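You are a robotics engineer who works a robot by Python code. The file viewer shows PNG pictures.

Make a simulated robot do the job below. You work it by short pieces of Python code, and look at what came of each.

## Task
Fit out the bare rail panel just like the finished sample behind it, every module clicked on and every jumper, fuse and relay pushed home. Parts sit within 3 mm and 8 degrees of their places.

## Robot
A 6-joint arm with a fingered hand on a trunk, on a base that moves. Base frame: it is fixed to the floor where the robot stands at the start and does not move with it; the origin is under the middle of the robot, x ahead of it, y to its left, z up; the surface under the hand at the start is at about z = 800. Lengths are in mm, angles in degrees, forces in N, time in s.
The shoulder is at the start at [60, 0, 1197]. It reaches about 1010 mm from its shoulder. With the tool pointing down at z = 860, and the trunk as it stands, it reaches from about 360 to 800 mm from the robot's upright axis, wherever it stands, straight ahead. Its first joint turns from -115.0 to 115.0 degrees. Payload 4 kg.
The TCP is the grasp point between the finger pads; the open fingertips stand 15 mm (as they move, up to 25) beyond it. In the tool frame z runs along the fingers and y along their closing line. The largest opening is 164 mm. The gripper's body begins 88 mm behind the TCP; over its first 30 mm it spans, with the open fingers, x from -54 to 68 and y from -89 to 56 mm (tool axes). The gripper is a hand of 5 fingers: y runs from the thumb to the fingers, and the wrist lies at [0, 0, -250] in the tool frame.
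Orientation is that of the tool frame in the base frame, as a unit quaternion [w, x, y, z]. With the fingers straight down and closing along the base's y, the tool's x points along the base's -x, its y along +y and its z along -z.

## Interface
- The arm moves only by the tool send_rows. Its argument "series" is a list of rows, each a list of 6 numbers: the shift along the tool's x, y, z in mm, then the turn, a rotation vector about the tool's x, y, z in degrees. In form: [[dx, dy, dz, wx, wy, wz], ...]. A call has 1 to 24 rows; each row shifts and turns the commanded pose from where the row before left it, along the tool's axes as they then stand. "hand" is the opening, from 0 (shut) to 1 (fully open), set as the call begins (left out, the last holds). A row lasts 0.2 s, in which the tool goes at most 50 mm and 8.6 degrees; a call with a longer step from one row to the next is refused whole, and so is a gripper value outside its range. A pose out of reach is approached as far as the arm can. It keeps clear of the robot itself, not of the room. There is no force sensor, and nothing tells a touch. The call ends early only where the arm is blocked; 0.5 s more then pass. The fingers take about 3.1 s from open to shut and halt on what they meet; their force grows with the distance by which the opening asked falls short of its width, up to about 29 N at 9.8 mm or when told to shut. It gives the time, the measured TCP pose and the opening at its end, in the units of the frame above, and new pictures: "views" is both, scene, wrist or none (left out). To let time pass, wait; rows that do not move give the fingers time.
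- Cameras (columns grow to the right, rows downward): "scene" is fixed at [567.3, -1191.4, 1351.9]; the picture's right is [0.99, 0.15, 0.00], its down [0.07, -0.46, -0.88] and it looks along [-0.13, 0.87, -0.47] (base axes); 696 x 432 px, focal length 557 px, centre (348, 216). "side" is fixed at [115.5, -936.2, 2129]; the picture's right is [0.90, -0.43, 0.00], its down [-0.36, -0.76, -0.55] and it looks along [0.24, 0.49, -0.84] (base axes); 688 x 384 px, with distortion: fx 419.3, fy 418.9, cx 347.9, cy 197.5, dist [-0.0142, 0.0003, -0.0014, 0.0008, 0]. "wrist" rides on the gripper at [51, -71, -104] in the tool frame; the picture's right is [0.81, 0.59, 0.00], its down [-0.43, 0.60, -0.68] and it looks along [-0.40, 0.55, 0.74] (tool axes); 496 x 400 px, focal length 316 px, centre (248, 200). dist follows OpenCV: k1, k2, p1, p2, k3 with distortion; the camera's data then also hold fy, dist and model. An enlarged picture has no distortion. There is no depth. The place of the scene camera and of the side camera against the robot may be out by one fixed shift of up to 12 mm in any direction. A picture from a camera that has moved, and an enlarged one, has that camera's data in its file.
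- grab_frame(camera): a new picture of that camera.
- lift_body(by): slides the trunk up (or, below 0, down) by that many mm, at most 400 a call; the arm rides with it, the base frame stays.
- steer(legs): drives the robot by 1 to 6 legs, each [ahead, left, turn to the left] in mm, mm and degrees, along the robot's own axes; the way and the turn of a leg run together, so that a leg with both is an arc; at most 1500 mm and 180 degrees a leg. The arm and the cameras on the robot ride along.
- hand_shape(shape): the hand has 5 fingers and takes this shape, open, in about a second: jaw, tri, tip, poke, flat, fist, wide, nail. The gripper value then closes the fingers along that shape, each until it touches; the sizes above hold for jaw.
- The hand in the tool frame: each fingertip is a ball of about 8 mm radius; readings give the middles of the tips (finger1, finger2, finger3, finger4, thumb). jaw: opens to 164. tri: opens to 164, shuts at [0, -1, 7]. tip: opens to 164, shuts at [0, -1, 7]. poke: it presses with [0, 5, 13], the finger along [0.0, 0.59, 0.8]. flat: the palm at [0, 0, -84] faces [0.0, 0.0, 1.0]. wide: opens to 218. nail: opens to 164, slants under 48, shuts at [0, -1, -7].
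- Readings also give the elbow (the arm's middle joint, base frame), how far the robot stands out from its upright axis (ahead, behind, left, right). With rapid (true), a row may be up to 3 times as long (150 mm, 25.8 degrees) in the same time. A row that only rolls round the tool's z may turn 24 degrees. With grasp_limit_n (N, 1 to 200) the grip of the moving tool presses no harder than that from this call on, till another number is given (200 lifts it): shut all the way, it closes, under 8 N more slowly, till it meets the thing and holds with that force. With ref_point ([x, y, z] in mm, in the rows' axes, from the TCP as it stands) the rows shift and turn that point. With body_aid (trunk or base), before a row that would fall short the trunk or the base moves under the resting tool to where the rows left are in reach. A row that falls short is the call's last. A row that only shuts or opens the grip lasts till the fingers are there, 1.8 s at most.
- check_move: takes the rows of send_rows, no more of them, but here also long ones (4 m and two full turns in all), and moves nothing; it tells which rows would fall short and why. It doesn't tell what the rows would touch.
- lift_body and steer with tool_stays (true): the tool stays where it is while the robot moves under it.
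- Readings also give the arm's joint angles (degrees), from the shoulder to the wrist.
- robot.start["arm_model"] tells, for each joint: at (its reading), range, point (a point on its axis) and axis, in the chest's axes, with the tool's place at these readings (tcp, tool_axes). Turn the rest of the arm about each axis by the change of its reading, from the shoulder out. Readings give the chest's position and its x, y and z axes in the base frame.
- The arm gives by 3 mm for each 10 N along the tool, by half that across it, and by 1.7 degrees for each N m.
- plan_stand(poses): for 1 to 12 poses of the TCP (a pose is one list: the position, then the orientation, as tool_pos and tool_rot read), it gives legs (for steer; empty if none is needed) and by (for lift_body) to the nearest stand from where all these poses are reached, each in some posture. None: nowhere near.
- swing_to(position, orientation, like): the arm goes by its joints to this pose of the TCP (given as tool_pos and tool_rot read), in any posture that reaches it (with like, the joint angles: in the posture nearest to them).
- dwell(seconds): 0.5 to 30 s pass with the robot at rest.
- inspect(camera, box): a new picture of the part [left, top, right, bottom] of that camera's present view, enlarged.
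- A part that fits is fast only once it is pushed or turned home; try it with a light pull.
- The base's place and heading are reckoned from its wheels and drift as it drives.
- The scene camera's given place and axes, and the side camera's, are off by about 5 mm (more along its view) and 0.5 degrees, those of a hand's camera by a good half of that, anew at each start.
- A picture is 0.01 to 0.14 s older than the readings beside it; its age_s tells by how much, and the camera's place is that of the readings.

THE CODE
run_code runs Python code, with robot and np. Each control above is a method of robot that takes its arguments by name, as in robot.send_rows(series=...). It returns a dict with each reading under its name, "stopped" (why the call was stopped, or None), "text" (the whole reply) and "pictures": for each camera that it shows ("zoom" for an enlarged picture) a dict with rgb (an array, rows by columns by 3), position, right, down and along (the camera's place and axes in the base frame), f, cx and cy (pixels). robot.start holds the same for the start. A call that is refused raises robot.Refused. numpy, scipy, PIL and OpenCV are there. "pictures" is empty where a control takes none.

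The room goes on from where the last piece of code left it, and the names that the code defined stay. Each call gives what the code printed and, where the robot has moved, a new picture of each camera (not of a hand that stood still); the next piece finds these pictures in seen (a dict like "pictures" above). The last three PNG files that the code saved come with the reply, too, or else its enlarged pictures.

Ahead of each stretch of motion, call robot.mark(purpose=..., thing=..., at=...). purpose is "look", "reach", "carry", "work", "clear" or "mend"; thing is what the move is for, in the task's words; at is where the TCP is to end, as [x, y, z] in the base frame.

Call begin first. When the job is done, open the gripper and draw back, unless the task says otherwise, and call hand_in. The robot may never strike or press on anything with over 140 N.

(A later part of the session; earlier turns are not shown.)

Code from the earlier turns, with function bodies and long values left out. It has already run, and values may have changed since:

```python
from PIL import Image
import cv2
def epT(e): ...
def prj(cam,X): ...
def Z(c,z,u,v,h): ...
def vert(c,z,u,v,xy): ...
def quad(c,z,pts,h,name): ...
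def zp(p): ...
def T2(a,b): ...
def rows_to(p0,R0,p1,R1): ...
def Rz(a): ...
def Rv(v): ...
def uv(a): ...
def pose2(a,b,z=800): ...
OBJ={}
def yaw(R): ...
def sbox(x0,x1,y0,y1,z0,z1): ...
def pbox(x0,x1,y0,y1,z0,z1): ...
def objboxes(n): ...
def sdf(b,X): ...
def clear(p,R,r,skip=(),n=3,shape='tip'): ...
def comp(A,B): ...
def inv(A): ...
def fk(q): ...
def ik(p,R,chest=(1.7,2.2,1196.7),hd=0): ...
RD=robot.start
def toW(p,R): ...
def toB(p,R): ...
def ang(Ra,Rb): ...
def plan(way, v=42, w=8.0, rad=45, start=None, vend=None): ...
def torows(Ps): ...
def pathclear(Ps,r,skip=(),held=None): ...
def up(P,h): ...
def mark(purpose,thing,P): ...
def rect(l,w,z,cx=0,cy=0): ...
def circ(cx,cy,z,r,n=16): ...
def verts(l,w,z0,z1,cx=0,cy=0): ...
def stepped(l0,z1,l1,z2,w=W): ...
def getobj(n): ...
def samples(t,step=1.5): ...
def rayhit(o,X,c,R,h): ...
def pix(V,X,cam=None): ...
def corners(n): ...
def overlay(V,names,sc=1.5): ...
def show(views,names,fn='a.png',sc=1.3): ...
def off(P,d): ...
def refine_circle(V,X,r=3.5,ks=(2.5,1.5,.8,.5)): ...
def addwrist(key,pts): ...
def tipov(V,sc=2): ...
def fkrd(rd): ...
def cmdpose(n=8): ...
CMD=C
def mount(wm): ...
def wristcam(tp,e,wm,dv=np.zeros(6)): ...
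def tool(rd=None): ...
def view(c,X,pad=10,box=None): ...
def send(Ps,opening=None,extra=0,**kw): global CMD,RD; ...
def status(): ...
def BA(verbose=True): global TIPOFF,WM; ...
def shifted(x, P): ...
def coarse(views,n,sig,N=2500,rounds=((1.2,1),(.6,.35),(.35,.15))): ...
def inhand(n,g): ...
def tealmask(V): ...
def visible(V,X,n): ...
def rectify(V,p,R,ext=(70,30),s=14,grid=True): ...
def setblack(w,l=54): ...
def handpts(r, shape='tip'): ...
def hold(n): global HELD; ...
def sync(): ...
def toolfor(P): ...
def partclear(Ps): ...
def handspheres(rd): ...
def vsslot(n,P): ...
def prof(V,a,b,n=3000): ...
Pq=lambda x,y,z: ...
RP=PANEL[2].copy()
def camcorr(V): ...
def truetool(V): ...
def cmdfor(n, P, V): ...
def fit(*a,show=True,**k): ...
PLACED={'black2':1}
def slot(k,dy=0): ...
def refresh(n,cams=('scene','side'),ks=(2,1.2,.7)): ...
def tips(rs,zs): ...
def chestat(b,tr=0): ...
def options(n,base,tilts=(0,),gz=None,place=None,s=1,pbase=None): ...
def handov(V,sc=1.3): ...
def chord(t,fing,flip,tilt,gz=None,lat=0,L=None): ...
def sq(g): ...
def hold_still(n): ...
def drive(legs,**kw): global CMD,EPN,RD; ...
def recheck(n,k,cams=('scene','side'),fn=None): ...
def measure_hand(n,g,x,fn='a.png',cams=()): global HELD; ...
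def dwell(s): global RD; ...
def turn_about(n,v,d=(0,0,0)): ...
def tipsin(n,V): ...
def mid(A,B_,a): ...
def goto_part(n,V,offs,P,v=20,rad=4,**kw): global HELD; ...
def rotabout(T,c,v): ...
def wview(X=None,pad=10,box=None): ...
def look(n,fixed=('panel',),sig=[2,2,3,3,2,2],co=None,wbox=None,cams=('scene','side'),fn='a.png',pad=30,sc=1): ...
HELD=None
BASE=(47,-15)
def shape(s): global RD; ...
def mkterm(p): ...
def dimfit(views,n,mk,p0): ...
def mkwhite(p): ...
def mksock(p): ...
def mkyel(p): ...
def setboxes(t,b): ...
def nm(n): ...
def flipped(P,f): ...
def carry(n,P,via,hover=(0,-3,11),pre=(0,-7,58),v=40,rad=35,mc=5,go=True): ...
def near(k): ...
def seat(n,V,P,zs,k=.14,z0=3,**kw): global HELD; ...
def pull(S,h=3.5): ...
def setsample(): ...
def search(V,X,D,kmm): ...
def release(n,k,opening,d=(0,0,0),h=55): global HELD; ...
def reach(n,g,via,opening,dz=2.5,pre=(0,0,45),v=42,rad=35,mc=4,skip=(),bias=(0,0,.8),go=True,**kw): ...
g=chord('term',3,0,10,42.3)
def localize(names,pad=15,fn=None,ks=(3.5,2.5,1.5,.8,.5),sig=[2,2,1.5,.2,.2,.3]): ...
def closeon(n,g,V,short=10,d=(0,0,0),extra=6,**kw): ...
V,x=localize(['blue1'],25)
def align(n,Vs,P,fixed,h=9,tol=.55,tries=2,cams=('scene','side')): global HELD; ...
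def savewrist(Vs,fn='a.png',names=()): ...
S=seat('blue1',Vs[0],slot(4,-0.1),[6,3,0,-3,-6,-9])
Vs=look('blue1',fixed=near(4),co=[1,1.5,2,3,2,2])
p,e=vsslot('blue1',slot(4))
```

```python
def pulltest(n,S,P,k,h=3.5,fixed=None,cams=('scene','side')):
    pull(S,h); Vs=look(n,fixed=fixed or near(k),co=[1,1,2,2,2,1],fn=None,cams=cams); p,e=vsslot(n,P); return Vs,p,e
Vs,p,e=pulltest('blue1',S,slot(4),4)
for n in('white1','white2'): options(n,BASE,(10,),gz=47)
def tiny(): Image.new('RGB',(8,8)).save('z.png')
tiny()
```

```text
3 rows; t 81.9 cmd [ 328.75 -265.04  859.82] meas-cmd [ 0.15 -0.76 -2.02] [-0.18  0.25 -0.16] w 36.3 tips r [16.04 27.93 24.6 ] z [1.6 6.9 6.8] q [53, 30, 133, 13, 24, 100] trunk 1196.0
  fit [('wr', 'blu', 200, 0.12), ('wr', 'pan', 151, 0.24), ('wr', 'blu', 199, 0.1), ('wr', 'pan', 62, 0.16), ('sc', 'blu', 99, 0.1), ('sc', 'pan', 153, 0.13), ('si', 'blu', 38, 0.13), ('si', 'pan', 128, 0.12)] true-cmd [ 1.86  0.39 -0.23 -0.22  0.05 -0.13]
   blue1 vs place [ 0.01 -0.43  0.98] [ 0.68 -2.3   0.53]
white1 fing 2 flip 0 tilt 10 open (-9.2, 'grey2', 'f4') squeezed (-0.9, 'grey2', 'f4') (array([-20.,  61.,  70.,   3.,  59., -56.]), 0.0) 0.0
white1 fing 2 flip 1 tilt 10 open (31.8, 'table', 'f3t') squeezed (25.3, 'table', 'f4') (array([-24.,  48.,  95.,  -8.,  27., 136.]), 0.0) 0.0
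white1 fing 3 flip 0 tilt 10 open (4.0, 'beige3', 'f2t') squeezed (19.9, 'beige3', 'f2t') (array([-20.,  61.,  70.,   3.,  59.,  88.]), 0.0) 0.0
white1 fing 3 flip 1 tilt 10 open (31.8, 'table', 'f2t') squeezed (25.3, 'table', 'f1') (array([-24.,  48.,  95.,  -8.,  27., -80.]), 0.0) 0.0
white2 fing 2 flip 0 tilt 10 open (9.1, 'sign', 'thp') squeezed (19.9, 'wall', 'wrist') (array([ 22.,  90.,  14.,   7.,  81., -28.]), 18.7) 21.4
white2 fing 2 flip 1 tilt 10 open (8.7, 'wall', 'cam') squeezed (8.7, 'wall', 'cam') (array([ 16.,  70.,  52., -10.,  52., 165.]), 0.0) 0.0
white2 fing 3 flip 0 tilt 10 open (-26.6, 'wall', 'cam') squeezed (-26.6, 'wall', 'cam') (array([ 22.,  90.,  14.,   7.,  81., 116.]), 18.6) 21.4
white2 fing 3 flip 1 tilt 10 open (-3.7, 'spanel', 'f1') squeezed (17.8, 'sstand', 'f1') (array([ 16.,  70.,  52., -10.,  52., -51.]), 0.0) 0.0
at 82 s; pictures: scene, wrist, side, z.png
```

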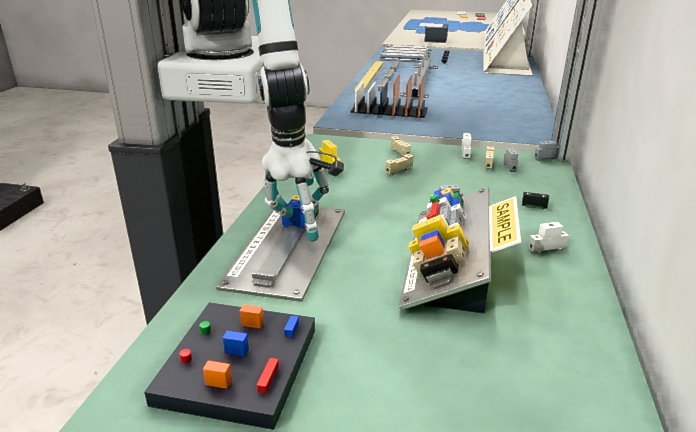

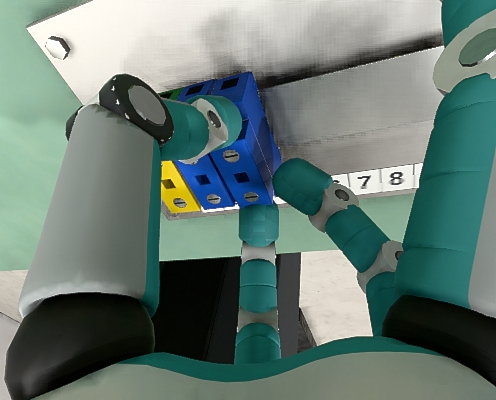

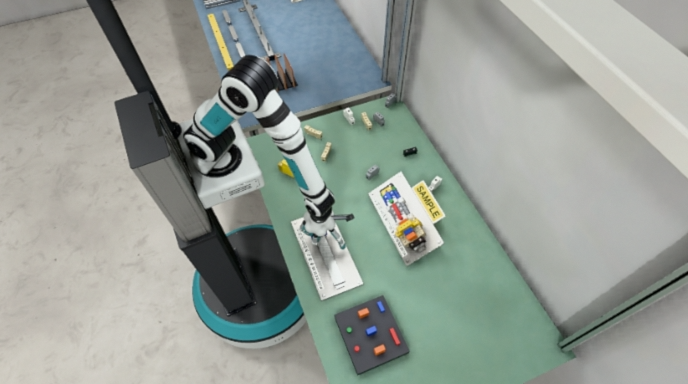

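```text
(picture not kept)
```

```python
Image.fromarray(cv2.resize((255*(Vs[2]['rgb']/255.)**.6).astype(np.uint8),None,fx=1.3,fy=1.3,interpolation=cv2.INTER_CUBIC)).save('a.png')
send([tool(),up(S,.8)]); Vs=look('blue1',fixed=near(4),co=[1,1,1,2,2,1],fn=None); vsslot('blue1',slot(4)); tipsin('blue1',Vs[0])
Image.fromarray(cv2.resize((255*(Vs[2]['rgb']/255.)**.6).astype(np.uint8),None,fx=1.3,fy=1.3,interpolation=cv2.INTER_CUBIC)).save('b.png')
```

```text
1 rows; t 82.3 cmd [ 328.75 -265.04  857.12] meas-cmd [0.55 0.54 0.08] [-0.07  0.02 -0.18] w 35.8 tips r [17.61 27.93 25.2 ] z [2.9 6.9 6.5] q [53, 30, 132, 13, 24, 99] trunk 1196.3
  fit [('wr', 'blu', 210, 0.11), ('wr', 'pan', 150, 0.2), ('wr', 'blu', 205, 0.1), ('wr', 'pan', 73, 0.2), ('sc', 'blu', 103, 0.1), ('sc', 'pan', 136, 0.12), ('si', 'blu', 39, 0.14), ('si', 'pan', 127, 0.12)] true-cmd [ 1.88  0.11  1.76 -0.18  0.06 -0.09]
   blue1 vs place [ 0.01 -0.47  0.99] [ 0.91 -2.3   0.65]
  tips in part [[55.3, -83.3, 30.8], [-8.9, -20.9, 44.2], [-24.8, 0.8, 44.0], [3.9, 85.9, 57.1], [26.0, 0.8, 42.1]]
at 82 s; pictures: scene, wrist, side, a.png, b.png
```

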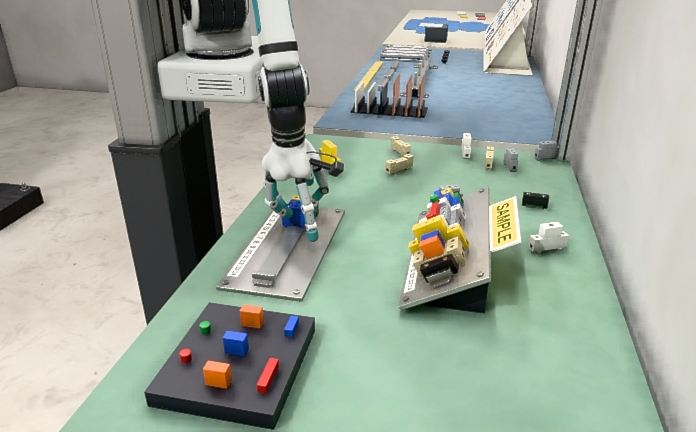

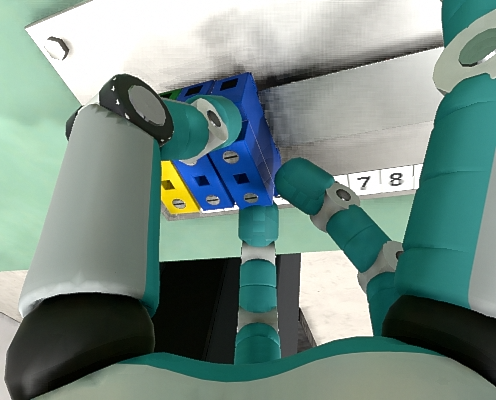

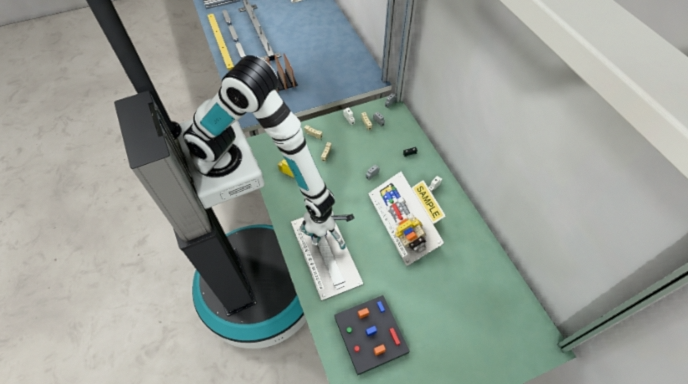

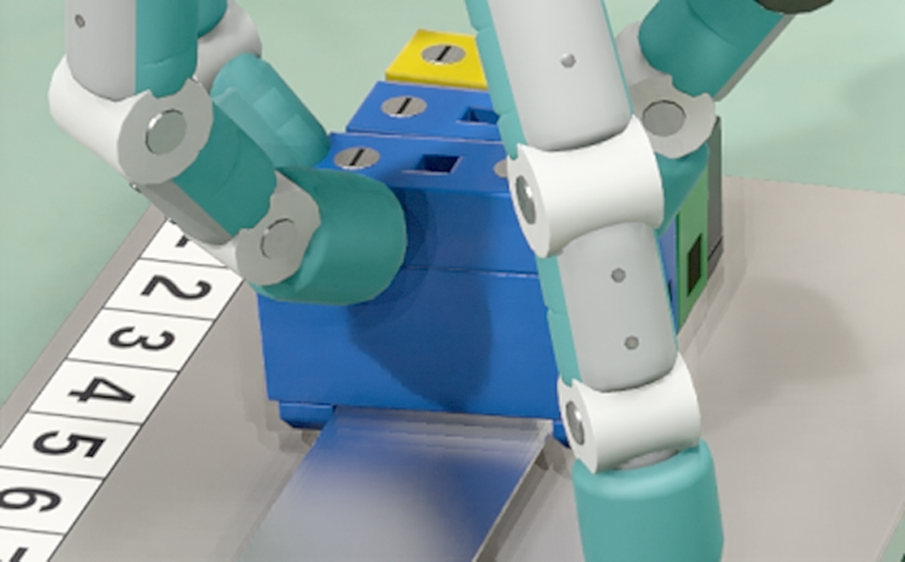

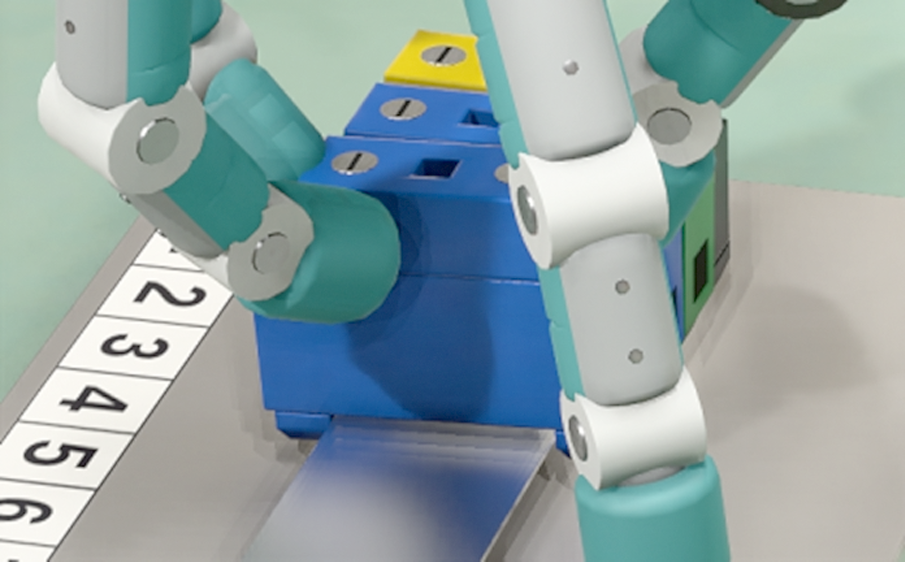

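```python
send([tool(),up(S,3.5),up(S,6.5)]); OBJ['blue1'][1][2]+=1
Vs=look('blue1',fixed=near(4),co=[1,1,3,2,3,1],fn='b.png'); vsslot('blue1',slot(4)); tipsin('blue1',Vs[0])
Image.fromarray(cv2.resize((255*(Vs[2]['rgb']/255.)**.6).astype(np.uint8),None,fx=1.3,fy=1.3,interpolation=cv2.INTER_CUBIC)).save('a.png')
```

```text
2 rows; t 83.3 cmd [ 328.75 -265.04  862.82] meas-cmd [ 0.35 -1.96  1.98] [-0.01  0.1  -0.01] w 35.8 tips r [18.7 24.8 20.5] z [3.4 5.6 3.9] q [53, 29, 132, 12, 25, 100] trunk 1197.0
  fit [('wr', 'blu', 205, 0.12), ('wr', 'pan', 149, 0.23), ('wr', 'blu', 204, 0.08), ('wr', 'pan', 79, 0.15), ('sc', 'blu', 94, 0.09), ('sc', 'pan', 140, 0.12), ('si', 'blu', 41, 0.21), ('si', 'pan', 130, 0.11)] true-cmd [ 1.77 -0.98  2.32 -0.15  0.05  0.02]
   blue1 vs place [ 0.04 -0.5   1.1 ] [ 3.35 -1.86  0.42]
  tips in part [[55.7, -82.3, 40.9], [-9.4, -20.8, 50.6], [-21.9, 1.3, 51.1], [3.0, 87.6, 59.6], [21.6, -0.2, 51.0]]
at 83 s; pictures: scene, wrist, side, b.png, a.png
```

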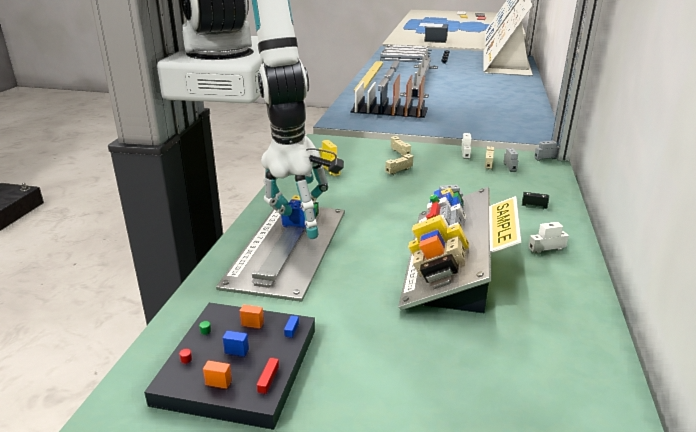

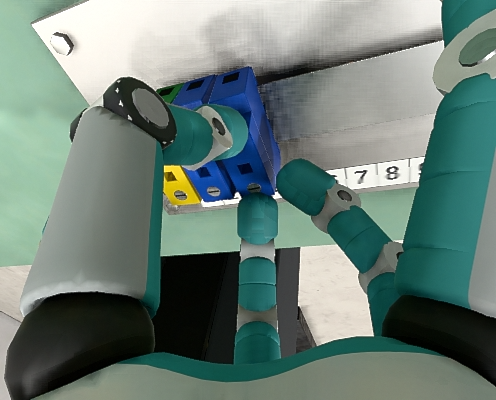

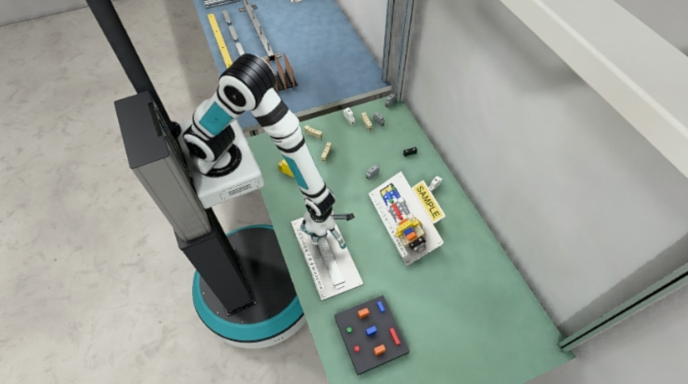

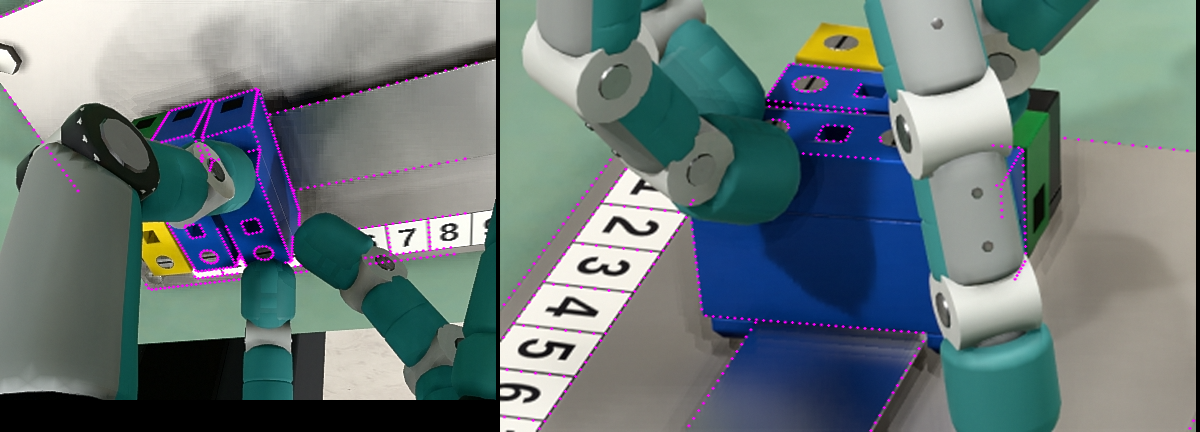

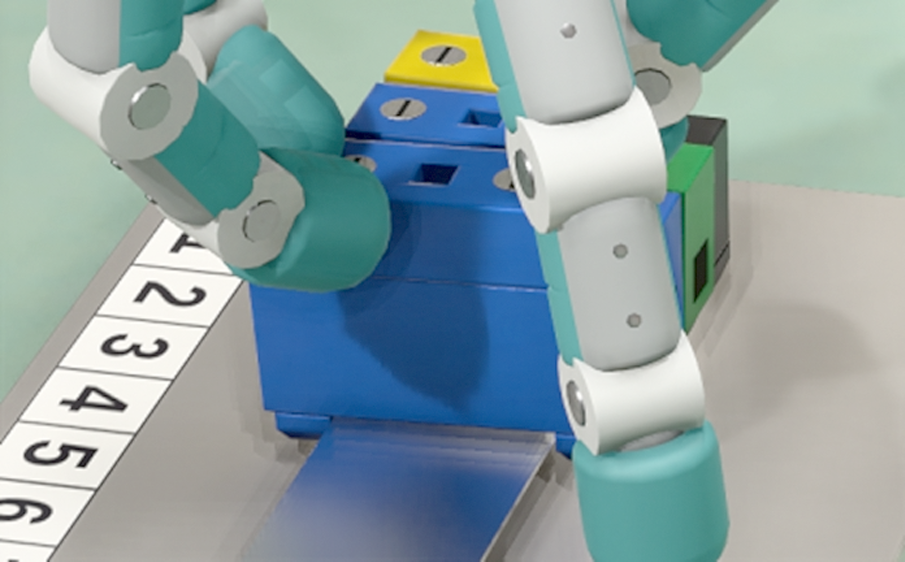

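```python
T=tool(); send([T,off(T,RP@[.6,1.5,-3]),off(T,RP@[1,2.6,-6.5]),off(T,RP@[1,3.2,-9.5])]); OBJ['blue1'][1:]=up(slot(4,-.3),.4)
Vs=look('blue1',fixed=near(4),co=[1,1,1,3,2,1],fn='b.png'); vsslot('blue1',slot(4)); tipsin('blue1',Vs[0])
```

```text
3 rows; t 84.4 cmd [ 329.94 -261.9   853.32] meas-cmd [ 1.06 -2.2  10.58] [ 0.03 -0.22 -0.03] w 36.4 tips r [20.89 26.94 20.5 ] z [4.1 5.5 3.9] q [53, 29, 132, 14, 25, 99] trunk 1197.0
  fit [('wr', 'blu', 209, 0.11), ('wr', 'pan', 162, 0.22), ('wr', 'blu', 210, 0.09), ('wr', 'pan', 80, 0.18), ('sc', 'blu', 96, 0.09), ('sc', 'pan', 140, 0.13), ('si', 'blu', 42, 0.22), ('si', 'pan', 127, 0.12)] true-cmd [ 2.57 -1.83  9.51 -0.09 -0.38 -0.04]
   blue1 vs place [ 0.08 -0.64  0.04] [ 0.2  -0.12  0.36]
  tips in part [[57.8, -83.2, 38.2], [-10.5, -22.5, 46.8], [-23.8, 1.0, 49.1], [2.6, 88.3, 64.7], [21.9, -0.5, 50.4]]
at 84 s; pictures: scene, wrist, side, b.png
```

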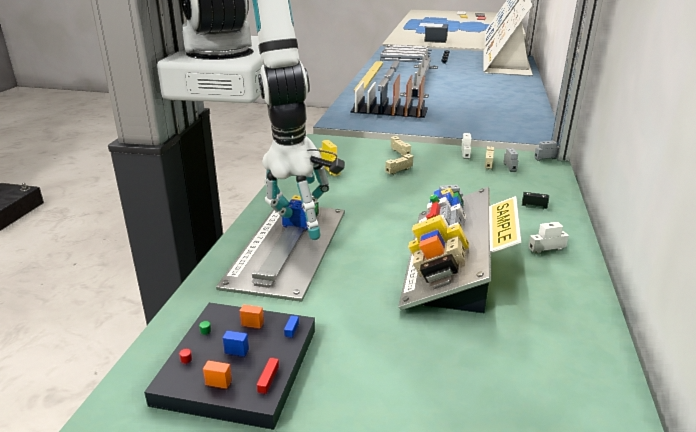

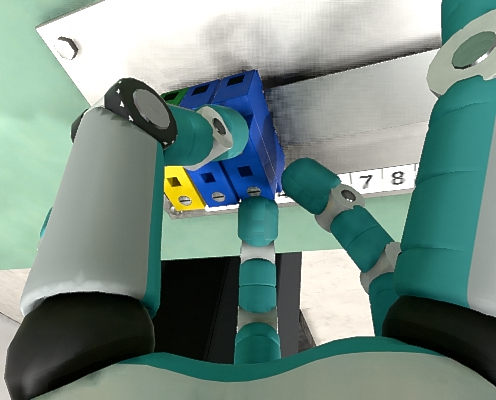

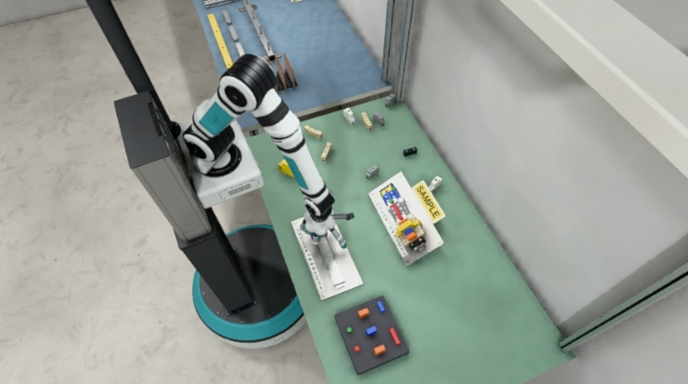

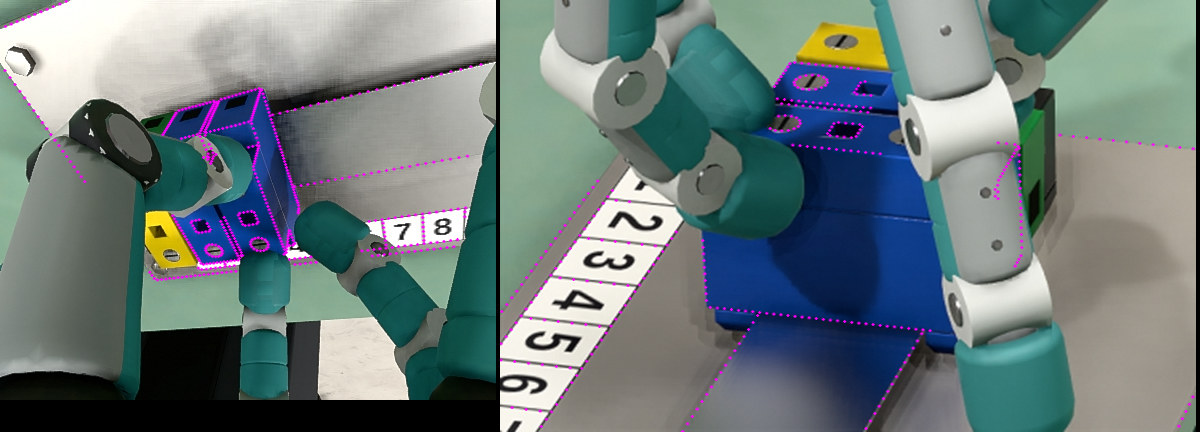

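```python
def release(n,k,opening,d=(0,0,0),h=55,unload=False):
    global HELD
    T=tool(); T1=off(T,d); mark('clear',nm(n),up(T1,h)); HELD=None
    if k is not None: PLACED[n]=k
    if unload: send([T,((T[0]+T1[0])/2,T[1]),T1]); send(hold_still(3),opening=opening)
    else: send([T,T1,T1,T1],opening=opening)
g=chord('white',3,0,6,48)
T=tool(); mark('clear',nm('blue1'),up(T,60)); HELD=None; PLACED['blue1']=4
send([T,off(T,RP@[0,-1,4]),off(T,RP@[0,-1.8,8.5]),off(T,RP@[0,-1.8,10])],opening=51)
G=reach('white1',g,[(0,0,65),(480,-90,945,0)],51,dz=2)
V,x=localize(['white1'],25,'a.png'); print('needed',OBJ['white1'][2].T@(G[0]-truetool(V)[0]))
for n in('blue1','blue2','earth'): recheck(n,PLACED[n])
```

```text
3 rows; t 85.5 cmd [ 329.83 -263.7   863.32] meas-cmd [ 1.97 -0.4  -0.02] [-0.1   0.17 -0.  ] w 49.7 tips r [32.34 33.81 34.2 ] z [5.7 6.7 7.1] q [53, 29, 133, 13, 25, 100] trunk 1196.1
20 hand [(9.0, 'beige3', 'f2t', 18), (26.4, 'smods', 'f1', 6), (28.1, 'blue1', 'tht', 1)] q4 [13, 10, 10, 9, 7, 4, 2, 2] q5 [25, 34, 36, 39, 42, 49, 54, 53] q6 [101, 104, 106, 105, 102, 95, 89, 89] ikerr 0.0
19 rows; t 90.4 cmd [682.8  213.23 855.28] meas-cmd [-2.3  -1.03 -2.38] [-0.    0.01  0.03] w 49.6 tips r [32.34 33.81 34.2 ] z [5.7 6.7 7.1] q [-20, 57, 76, 2, 51, 88] trunk 1197.1
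 resid [(wrist, white1, 264, 0.08)]
  true-cmd [-2.75  1.78 -1.72  0.02 -0.02  0.02] yaw 92.8
needed [-1.92 -2.66  0.52]
 resid [(scene, blue1, 272, 0.14), (side, blue1, 273, 0.12)]
   blue1 vs place [-0.1  -0.17 -0.33] [ 0.54 -0.03  0.56]
 resid [(scene, blue2, 219, 0.14), (side, blue2, 219, 0.13)]
   blue2 vs place [-0.08  0.44  0.02] [ 0.26 -0.06  0.44]
 resid [(scene, earth, 200, 0.09), (side, earth, 212, 0.12)]
   earth vs place [-0.2   0.01  0.3 ] [-0.62  1.02 -0.66]
at 90 s; pictures: scene, wrist, side, a.png
```

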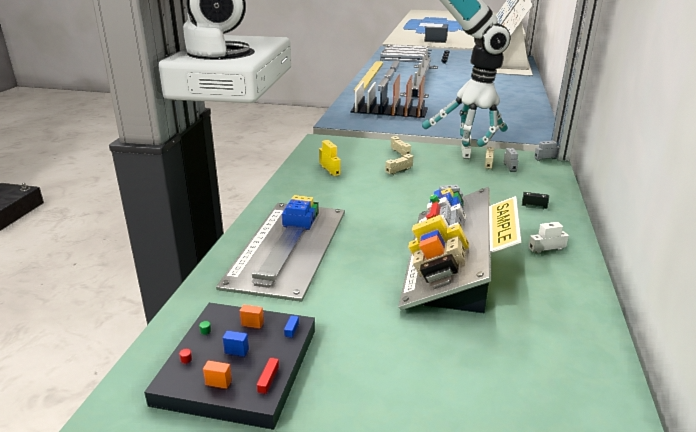

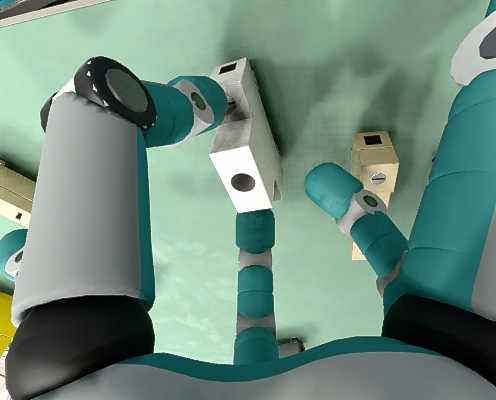

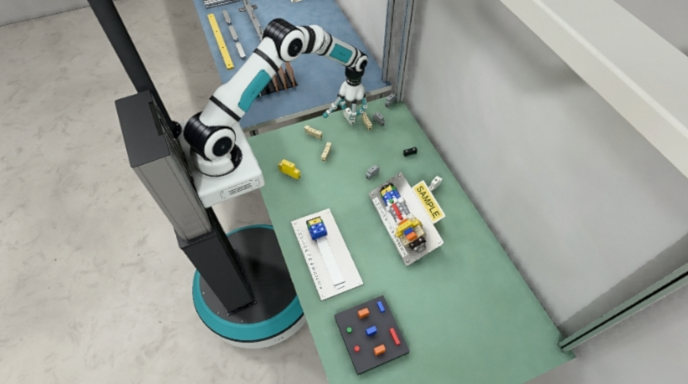

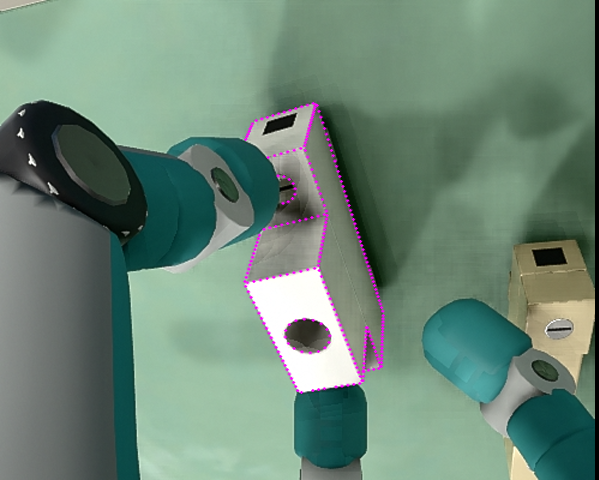

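```python
closeon('white1',g,V,d=(0,-.8,0))
Vs=measure_hand('white1',g,x); tipsin('white1',Vs[0])
```

```text
corr [-1.89 -3.46  0.52]
1 rows; t 91.2 cmd [686.34 211.52 855.8 ] meas-cmd [-0.74 -0.32 -0.7 ] [-0.1   0.09  0.22] w 49.6 tips r [32.34 33.81 34.2 ] z [5.7 6.7 7.1] q [-20, 57, 75, 2, 52, 87] trunk 1197.1
7 rows; t 93.4 cmd [686.34 211.52 855.8 ] meas-cmd [-1.84 -0.12 -2.  ] [-0.11  0.09 -0.  ] w 34.0 tips r [14.12 25.43 23.31] z [1.5 6.5 5.4] q [-20, 57, 75, 2, 52, 88] trunk 1197.1
 resid [(wrist, white1, 196, 0.06)]
  in hand vs plan: shift [-2.03 -0.34  0.15] turn [-0.57 -0.91  2.02]
  tips in part [[56.8, -88.6, 40.9], [-7.3, -19.5, 51.2], [-22.5, -0.7, 48.5], [6.4, 93.6, 63.0], [24.0, -1.3, 49.0]]
at 93 s; pictures: scene, wrist, side, a.png
```

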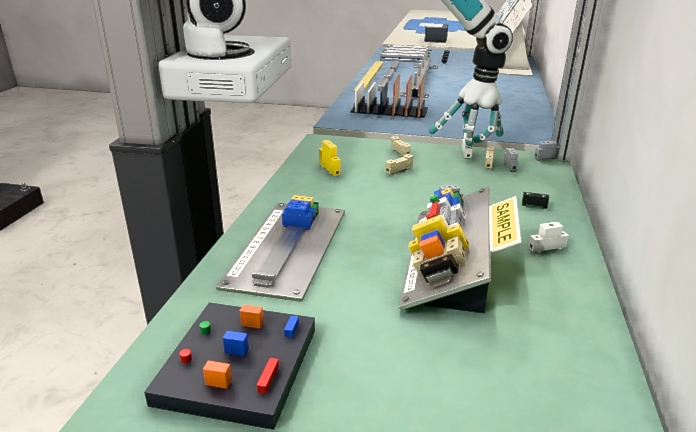

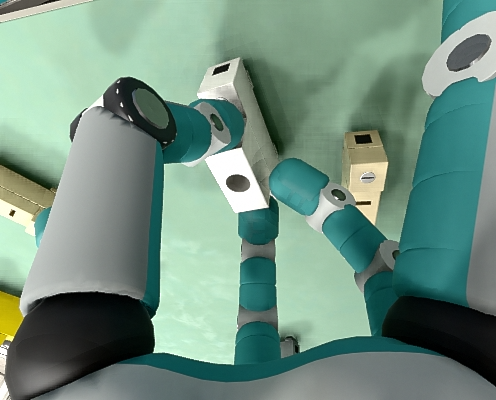

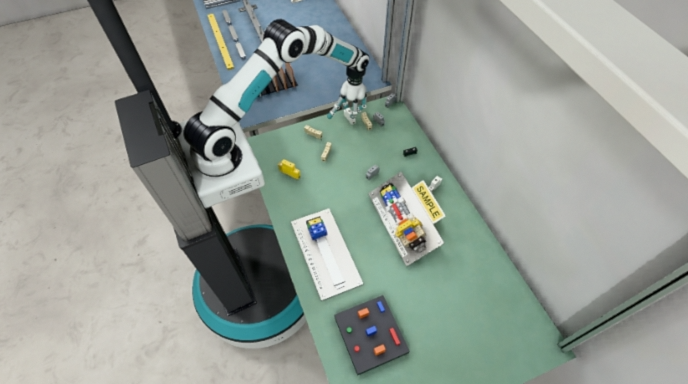

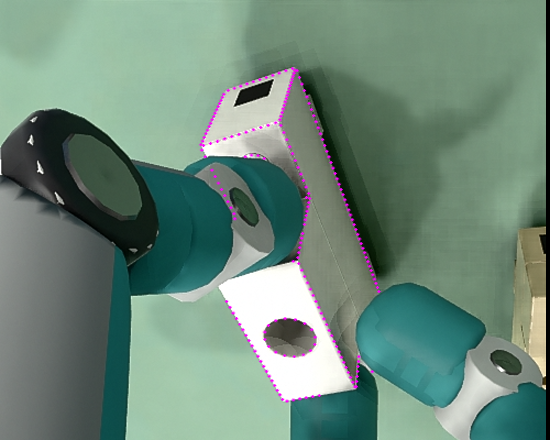

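```python
RB=np.array([2.5,0,1.5])
carry('white1',slot(5),[(0,0,70),(460,-80,940,0)],hover=(0,-3.5,12))
Vs=look('white1',fixed=near(5),co=[1.5,1.5,1.5,2,1.5,2],fn=None); vsslot('white1',slot(5))
mark('work',nm('white1'),toolfor(slot(5)))
Vs,p,e=align('white1',Vs,slot(5,-.2),near(5),tries=1); tipsin('white1',Vs[0]); savewrist(Vs,names=['white1','panel'])
```

```text
21 hand [(10.0, 'blue1', 'f3t', 19), (24.3, 'blue2', 'f3t', 19), (29.0, 'earth', 'f4', 19)] part [(2.1, 'blue1', 18), (4.5, 'rail', 20), (11.9, 'panel', 20)] q5 [53, 52, 41, 35, 32, 25, 25] q6 [88, 94, 105, 108, 107, 106, 106] ikerr 0.0
20 rows; t 98.0 cmd [ 328.19 -286.49  873.71] meas-cmd [-0.49 -0.51 -0.61] [ 0.23 -0.04 -0.09] w 34.0 tips r [12.98 24.57 23.31] z [0.9 6.  5.4] q [54, 28, 131, 8, 25, 105] trunk 1195.8
  fit [('wr', 'whi', 204, 0.09), ('wr', 'pan', 185, 0.24), ('wr', 'whi', 187, 0.07), ('wr', 'pan', 99, 0.16), ('sc', 'whi', 138, 0.13), ('sc', 'pan', 158, 0.14), ('si', 'whi', 82, 0.12), ('si', 'pan', 147, 0.1)] true-cmd [ 1.05 -0.65  0.32  0.04 -0.24  0.07]
   white1 vs place [-1.36 -3.81 10.64] [ 0.07  0.6  -1.48]
2 rows; t 99.6 cmd [ 329.41 -282.85  872.1 ] meas-cmd [ 0.39 -0.95 -0.2 ] [-0.18 -0.    0.02] w 34.0 tips r [12.98 24.57 23.31] z [0.9 6.  5.4] q [53, 28, 132, 9, 24, 103] trunk 1195.8
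  fit [('wr', 'whi', 203, 0.1), ('wr', 'pan', 184, 0.25), ('wr', 'whi', 191, 0.06), ('wr', 'pan', 92, 0.17), ('sc', 'whi', 134, 0.15), ('sc', 'pan', 184, 0.14), ('si', 'whi', 76, 0.14), ('si', 'pan', 153, 0.12)] true-cmd [ 2.45 -0.35  0.26 -0.2  -0.17  0.07]
   white1 vs place [ 1.22 -0.4   8.9 ] [-0.83  0.15  0.13]
  tips in part [[58.5, -87.4, 41.1], [-6.0, -19.7, 51.7], [-22.2, -1.9, 48.8], [2.3, 94.0, 65.3], [23.5, -1.0, 49.5]]
at 100 s; pictures: scene, wrist, side, a.png
```

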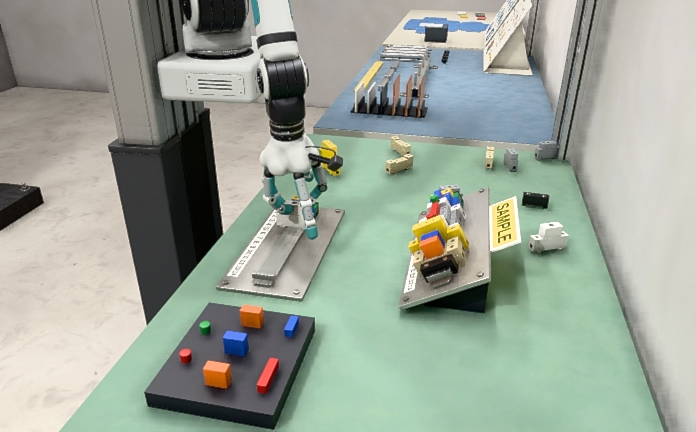

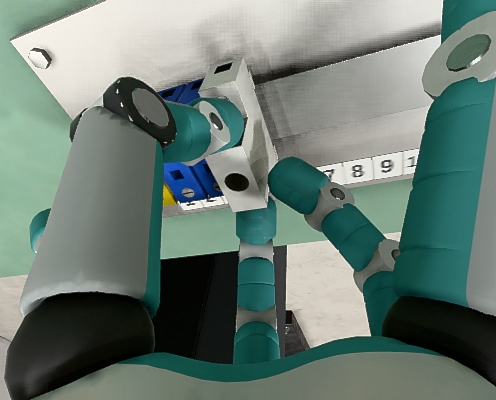

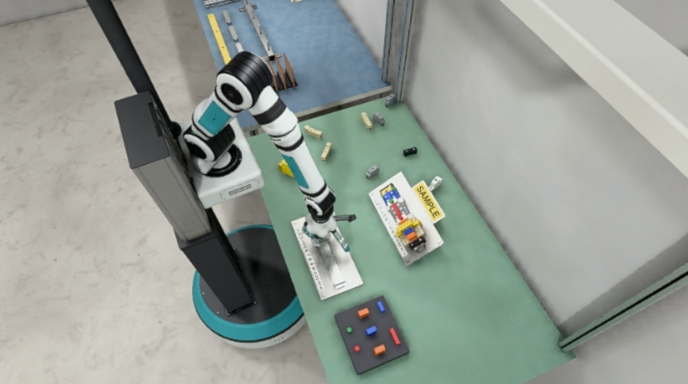

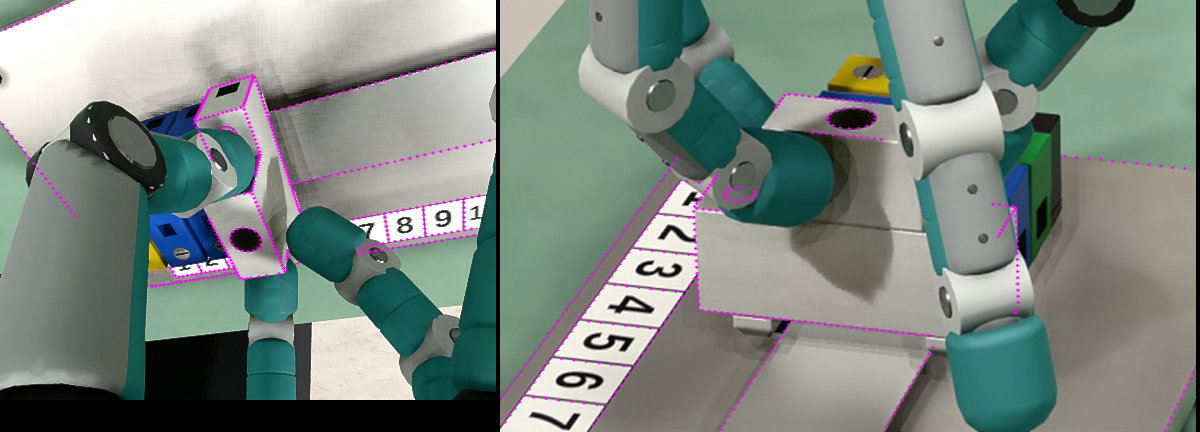

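```python
S=seat('white1',Vs[0],slot(5,-0.2),[6,3,0,-3,-6,-9])
Vs=look('white1',fixed=near(5),co=[1,1.5,2,3,2,2]); p,e=vsslot('white1',slot(5)); tipsin('white1',Vs[0])
```

```text
8 rows; t 101.6 cmd [ 328.05 -281.89  854.07] meas-cmd [-0.35 -0.61  6.13] [-0.02  0.14  0.24] w 34.7 tips r [12.98 24.74 23.31] z [0.9 5.5 5.4] q [54, 30, 131, 10, 24, 101] trunk 1196.0
  fit [('wr', 'whi', 204, 0.08), ('wr', 'pan', 178, 0.21), ('wr', 'whi', 194, 0.09), ('wr', 'pan', 94, 0.19), ('sc', 'whi', 127, 0.1), ('sc', 'pan', 179, 0.15), ('si', 'whi', 55, 0.27), ('si', 'pan', 161, 0.13)] true-cmd [ 2.18 -0.83  6.62 -0.04  0.03  0.19]
   white1 vs place [-0.07 -0.39  0.1 ] [-0.4   0.11  0.49]
  tips in part [[57.6, -87.1, 37.5], [-6.5, -19.0, 48.8], [-22.7, -0.9, 46.6], [2.6, 94.5, 63.5], [23.1, -0.5, 46.8]]
at 102 s; pictures: scene, wrist, side, a.png
```

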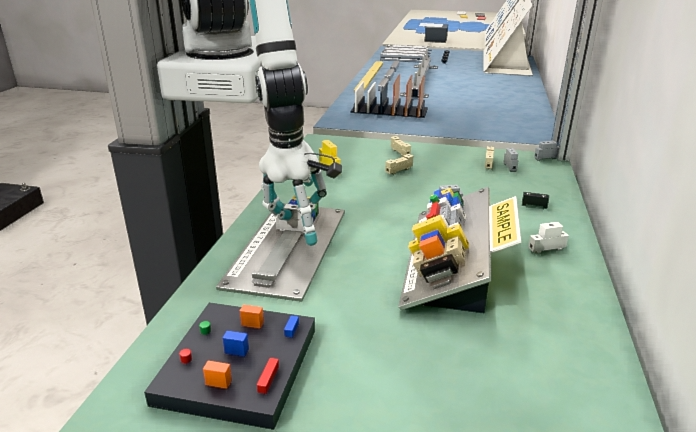

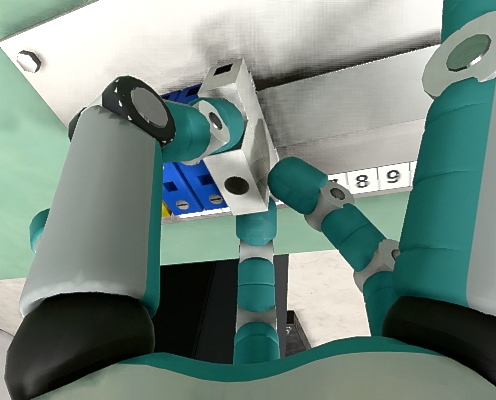

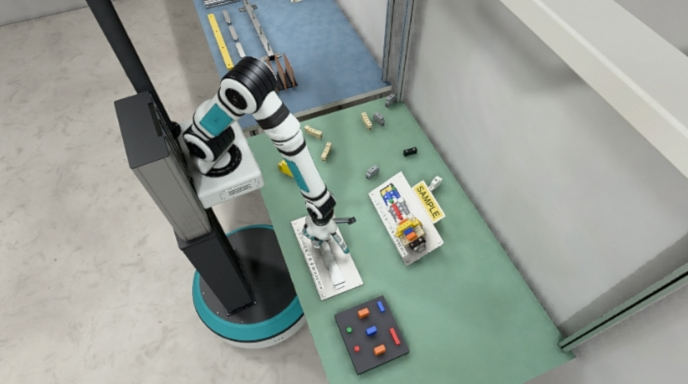

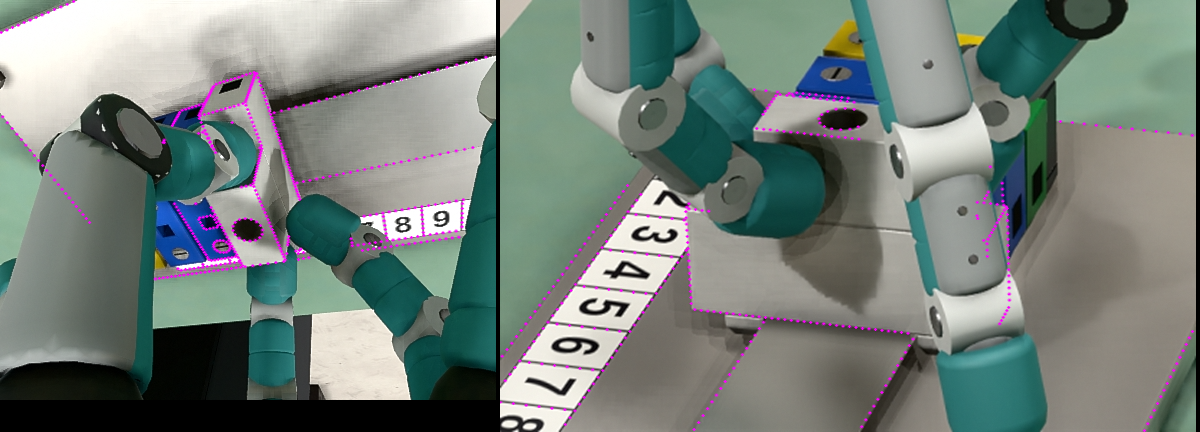

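```python
Vs,p,e=pulltest('white1',S,slot(5),5,h=1.5)
def placeopts(t,k,tilts,gz=None,lat=0,flips=(0,1),n=3):
    for fing in(2,3):
        for flip in flips:
            for tilt in tilts:
                g=chord(t,fing,flip,tilt,gz,lat); G=comp(slot(k),g[:2]); print(' place',k,'fing',fing,'s',1-2*flip,'tilt',tilt,'sq',clear(*off(G,[0,0,-2]),sq(g),n=n),'open',clear(*G,g[2]+5,n=2),ik(*G,chestat(BASE)))
options('black1',BASE,(0,),gz=22); placeopts('black',14,(0,),22)
for n in('beige1','beige2','beige3'): options(n,BASE,(3,),gz=27)
tiny()
```

```text
3 rows; t 102.4 cmd [ 327.99 -283.12  864.57] meas-cmd [ 1.51 -1.28 -2.07] [-0.03  0.31  0.18] w 33.3 tips r [12.98 26.03 24.4 ] z [0.9 6.4 6.3] q [54, 29, 131, 10, 24, 102] trunk 1195.5
  fit [('wr', 'whi', 201, 0.08), ('wr', 'pan', 169, 0.29), ('wr', 'whi', 192, 0.07), ('wr', 'pan', 90, 0.16), ('sc', 'whi', 133, 0.1), ('sc', 'pan', 186, 0.16), ('si', 'whi', 73, 0.16), ('si', 'pan', 164, 0.13)] true-cmd [ 1.94  0.19 -0.75 -0.1   0.15  0.22]
   white1 vs place [-0.16 -0.33  0.15] [-0.56  0.14  0.46]
black1 fing 2 flip 0 tilt 0 open (13.5, 'table', 'f2t') squeezed (11.5, 'table', 'tht') (array([   3.,   72.,   51.,   -0.,   57., -158.]), 0.0) 0.0
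black1 fing 2 flip 1 tilt 0 open (13.5, 'table', 'f3t') squeezed (11.5, 'table', 'tht') (array([ 5., 72., 51., -0., 57., 21.]), 0.0) 0.0
black1 fing 3 flip 0 tilt 0 open (13.5, 'table', 'tht') squeezed (11.5, 'table', 'tht') (array([  3.,  72.,  51.,  -0.,  57., -14.]), 0.0) 0.0
black1 fing 3 flip 1 tilt 0 open (2.3, 'wall', 'cam') squeezed (2.3, 'wall', 'cam') (array([  5.,  72.,  51.,  -0.,  57., 165.]), 0.0) 0.0
 place 14 fing 2 s 1 tilt 0 sq [(5.4, 'stopN', 'tht'), (7.0, 'rail', 'f1'), (10.5, 'tray', 'f4')] open [(14.9, 'panel', 'f2t'), (14.9, 'stopN', 'tht')] (array([ 64.,  42., 111.,  -0.,  27., -42.]), 0.0)
 place 14 fing 2 s -1 tilt 0 sq [(6.4, 'stopN', 'tht'), (8.5, 'rail', 'f3t'), (10.9, 'panel', 'tht')] open [(9.1, 'rail', 'f3t'), (13.2, 'stopN', 'f2t')] (array([ 63.,  41., 115.,  -0.,  25., 139.]), 0.0)
 place 14 fing 3 s 1 tilt 0 sq [(5.5, 'stopN', 'tht'), (7.0, 'rail', 'f4'), (10.7, 'tray', 'f1')] open [(13.4, 'tray', 'f1'), (14.9, 'panel', 'tht')] (array([ 64.,  42., 111.,  -0.,  27., 102.]), 0.0)
 place 14 fing 3 s -1 tilt 0 sq [(6.4, 'stopN', 'tht'), (8.5, 'rail', 'f2t'), (10.9, 'panel', 'tht')] open [(9.2, 'rail', 'f2t'), (13.2, 'stopN', 'tht')] (array([ 63.,  41., 115.,  -0.,  25., -77.]), 0.0)
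beige1 fing 2 flip 0 tilt 3 open (15.2, 'table', 'f3t') squeezed (15.2, 'table', 'f4') (array([-28.,  43., 112.,  -1.,  28., -77.]), 0.0) 0.0
beige1 fing 2 flip 1 tilt 3 open (15.2, 'table', 'f3t') squeezed (15.2, 'table', 'f4') (array([-28.,  38., 123.,   1.,  16., 101.]), 0.0) 0.0
beige1 fing 3 flip 0 tilt 3 open (15.2, 'table', 'f2t') squeezed (15.2, 'table', 'f1') (array([-28.,  43., 112.,  -1.,  28.,  67.]), 0.0) 0.0
beige1 fing 3 flip 1 tilt 3 open (15.2, 'table', 'f2t') squeezed (15.2, 'table', 'f1') (array([ -28.,   38.,  123.,    1.,   16., -115.]), 0.0) 0.0
beige2 fing 2 flip 0 tilt 3 open (15.2, 'table', 'f3t') squeezed (15.2, 'table', 'f4') (array([ -9.,  39., 121.,   6.,  22., -26.]), 0.0) 0.0
beige2 fing 2 flip 1 tilt 3 open (4.6, 'beige1', 'f4') squeezed (12.2, 'beige1', 'f4') (array([-15.,  36., 127.,  -7.,  16., 172.]), 4.3) 0.0
beige2 fing 3 flip 0 tilt 3 open (15.2, 'table', 'f2t') squeezed (15.2, 'table', 'f1') (array([ -9.,  39., 121.,   6.,  22., 118.]), 0.0) 0.0
beige2 fing 3 flip 1 tilt 3 open (15.2, 'table', 'f2t') squeezed (15.2, 'table', 'f1') (array([-16.,  36., 127., -10.,  16., -40.]), 0.0) 0.0
beige3 fing 2 flip 0 tilt 3 open (7.8, 'grey2', 'f3t') squeezed (-7.0, 'grey2', 'f3t') (array([-14.,  65.,  65.,   1.,  53., -52.]), 0.0) 0.0
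beige3 fing 2 flip 1 tilt 3 open (15.2, 'table', 'f3t') squeezed (0.6, 'grey2', 'f1') (array([-16.,  57.,  80.,  -2.,  40., 132.]), 0.0) 0.0
beige3 fing 3 flip 0 tilt 3 open (-11.2, 'grey2', 'f2t') squeezed (-13.0, 'grey2', 'f2t') (array([-14.,  65.,  65.,   1.,  53.,  92.]), 0.0) 0.0
beige3 fing 3 flip 1 tilt 3 open (15.2, 'table', 'f2t') squeezed (0.6, 'grey2', 'f4') (array([-16.,  57.,  80.,  -2.,  40., -84.]), 0.0) 0.0
at 102 s; pictures: scene, wrist, side, z.png
```

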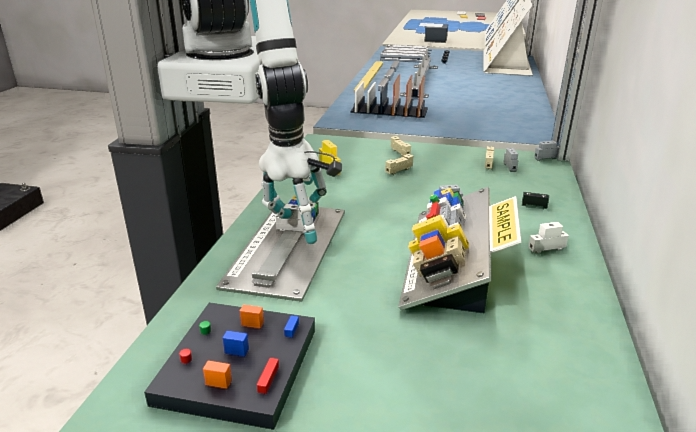

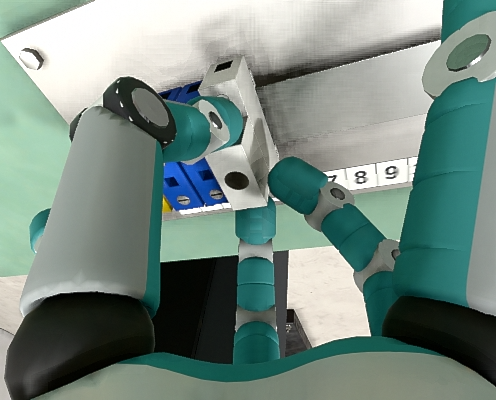

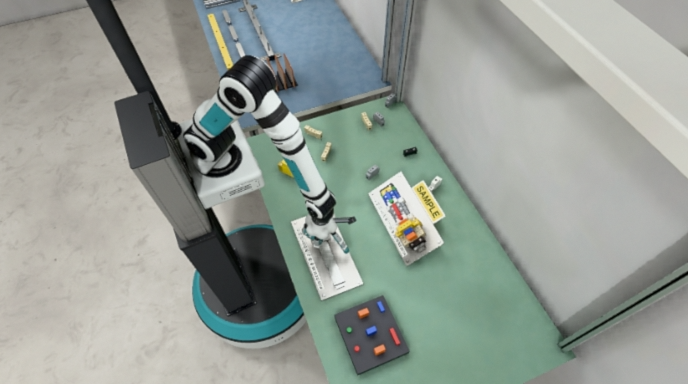

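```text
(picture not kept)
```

```python
def settle(s=.6):
    global RD
    RD=robot.dwell(seconds=s); RD['cmd']=CMD
release('white1',5,56,(0,0,-2))
g=chord('black',2,1,0,22.5)
G=reach('black1',g,[(0,0,70),(480,-150,965,0),(700,-50,960,0)],71,pre=(0,0,55),dz=2,bias=(-1.5,0,-1),extra=2)
V,x=localize(['black1'],25,'a.png'); print('needed',OBJ['black1'][2].T@(G[0]-truetool(V)[0]))
```

```text
3 rows; t 103.4 cmd [ 327.99 -283.12  862.57] meas-cmd [ 1.81 -0.98  0.03] [-0.03  0.31  0.18] w 45.1 tips r [19.78 31.57 31.11] z [2.9 5.6 7. ] q [54, 29, 131, 10, 24, 102] trunk 1195.8
23 hand [(17.0, 'table', 'f3t', 21), (24.9, 'spanel', 'f4', 19), (27.5, 'white1', 'tht', 1)] q4 [11, 8, 7, 6, 4, 2, 0, 0, 0] q5 [24, 35, 37, 40, 45, 51, 55, 58, 57] q6 [102, 103, 96, 87, 74, 58, 36, 21, 21] ikerr 0.0
24 rows; t 109.0 cmd [812.88 -77.38 832.5 ] meas-cmd [ 0.92 -0.72 -3.1 ] [-0.22  0.13 -0.16] w 72.1 tips r [43.64 43.37 44.31] z [6.  6.2 5.8] q [5, 71, 52, 0, 56, 20] trunk 1196.3
 resid [(wrist, black1, 190, 0.12)]
  true-cmd [ 1.72  2.73 -1.64 -0.21  0.12 -0.17] yaw 172.3
needed [ 2.83  3.14 -1.36]
at 109 s; pictures: scene, wrist, side, a.png
```

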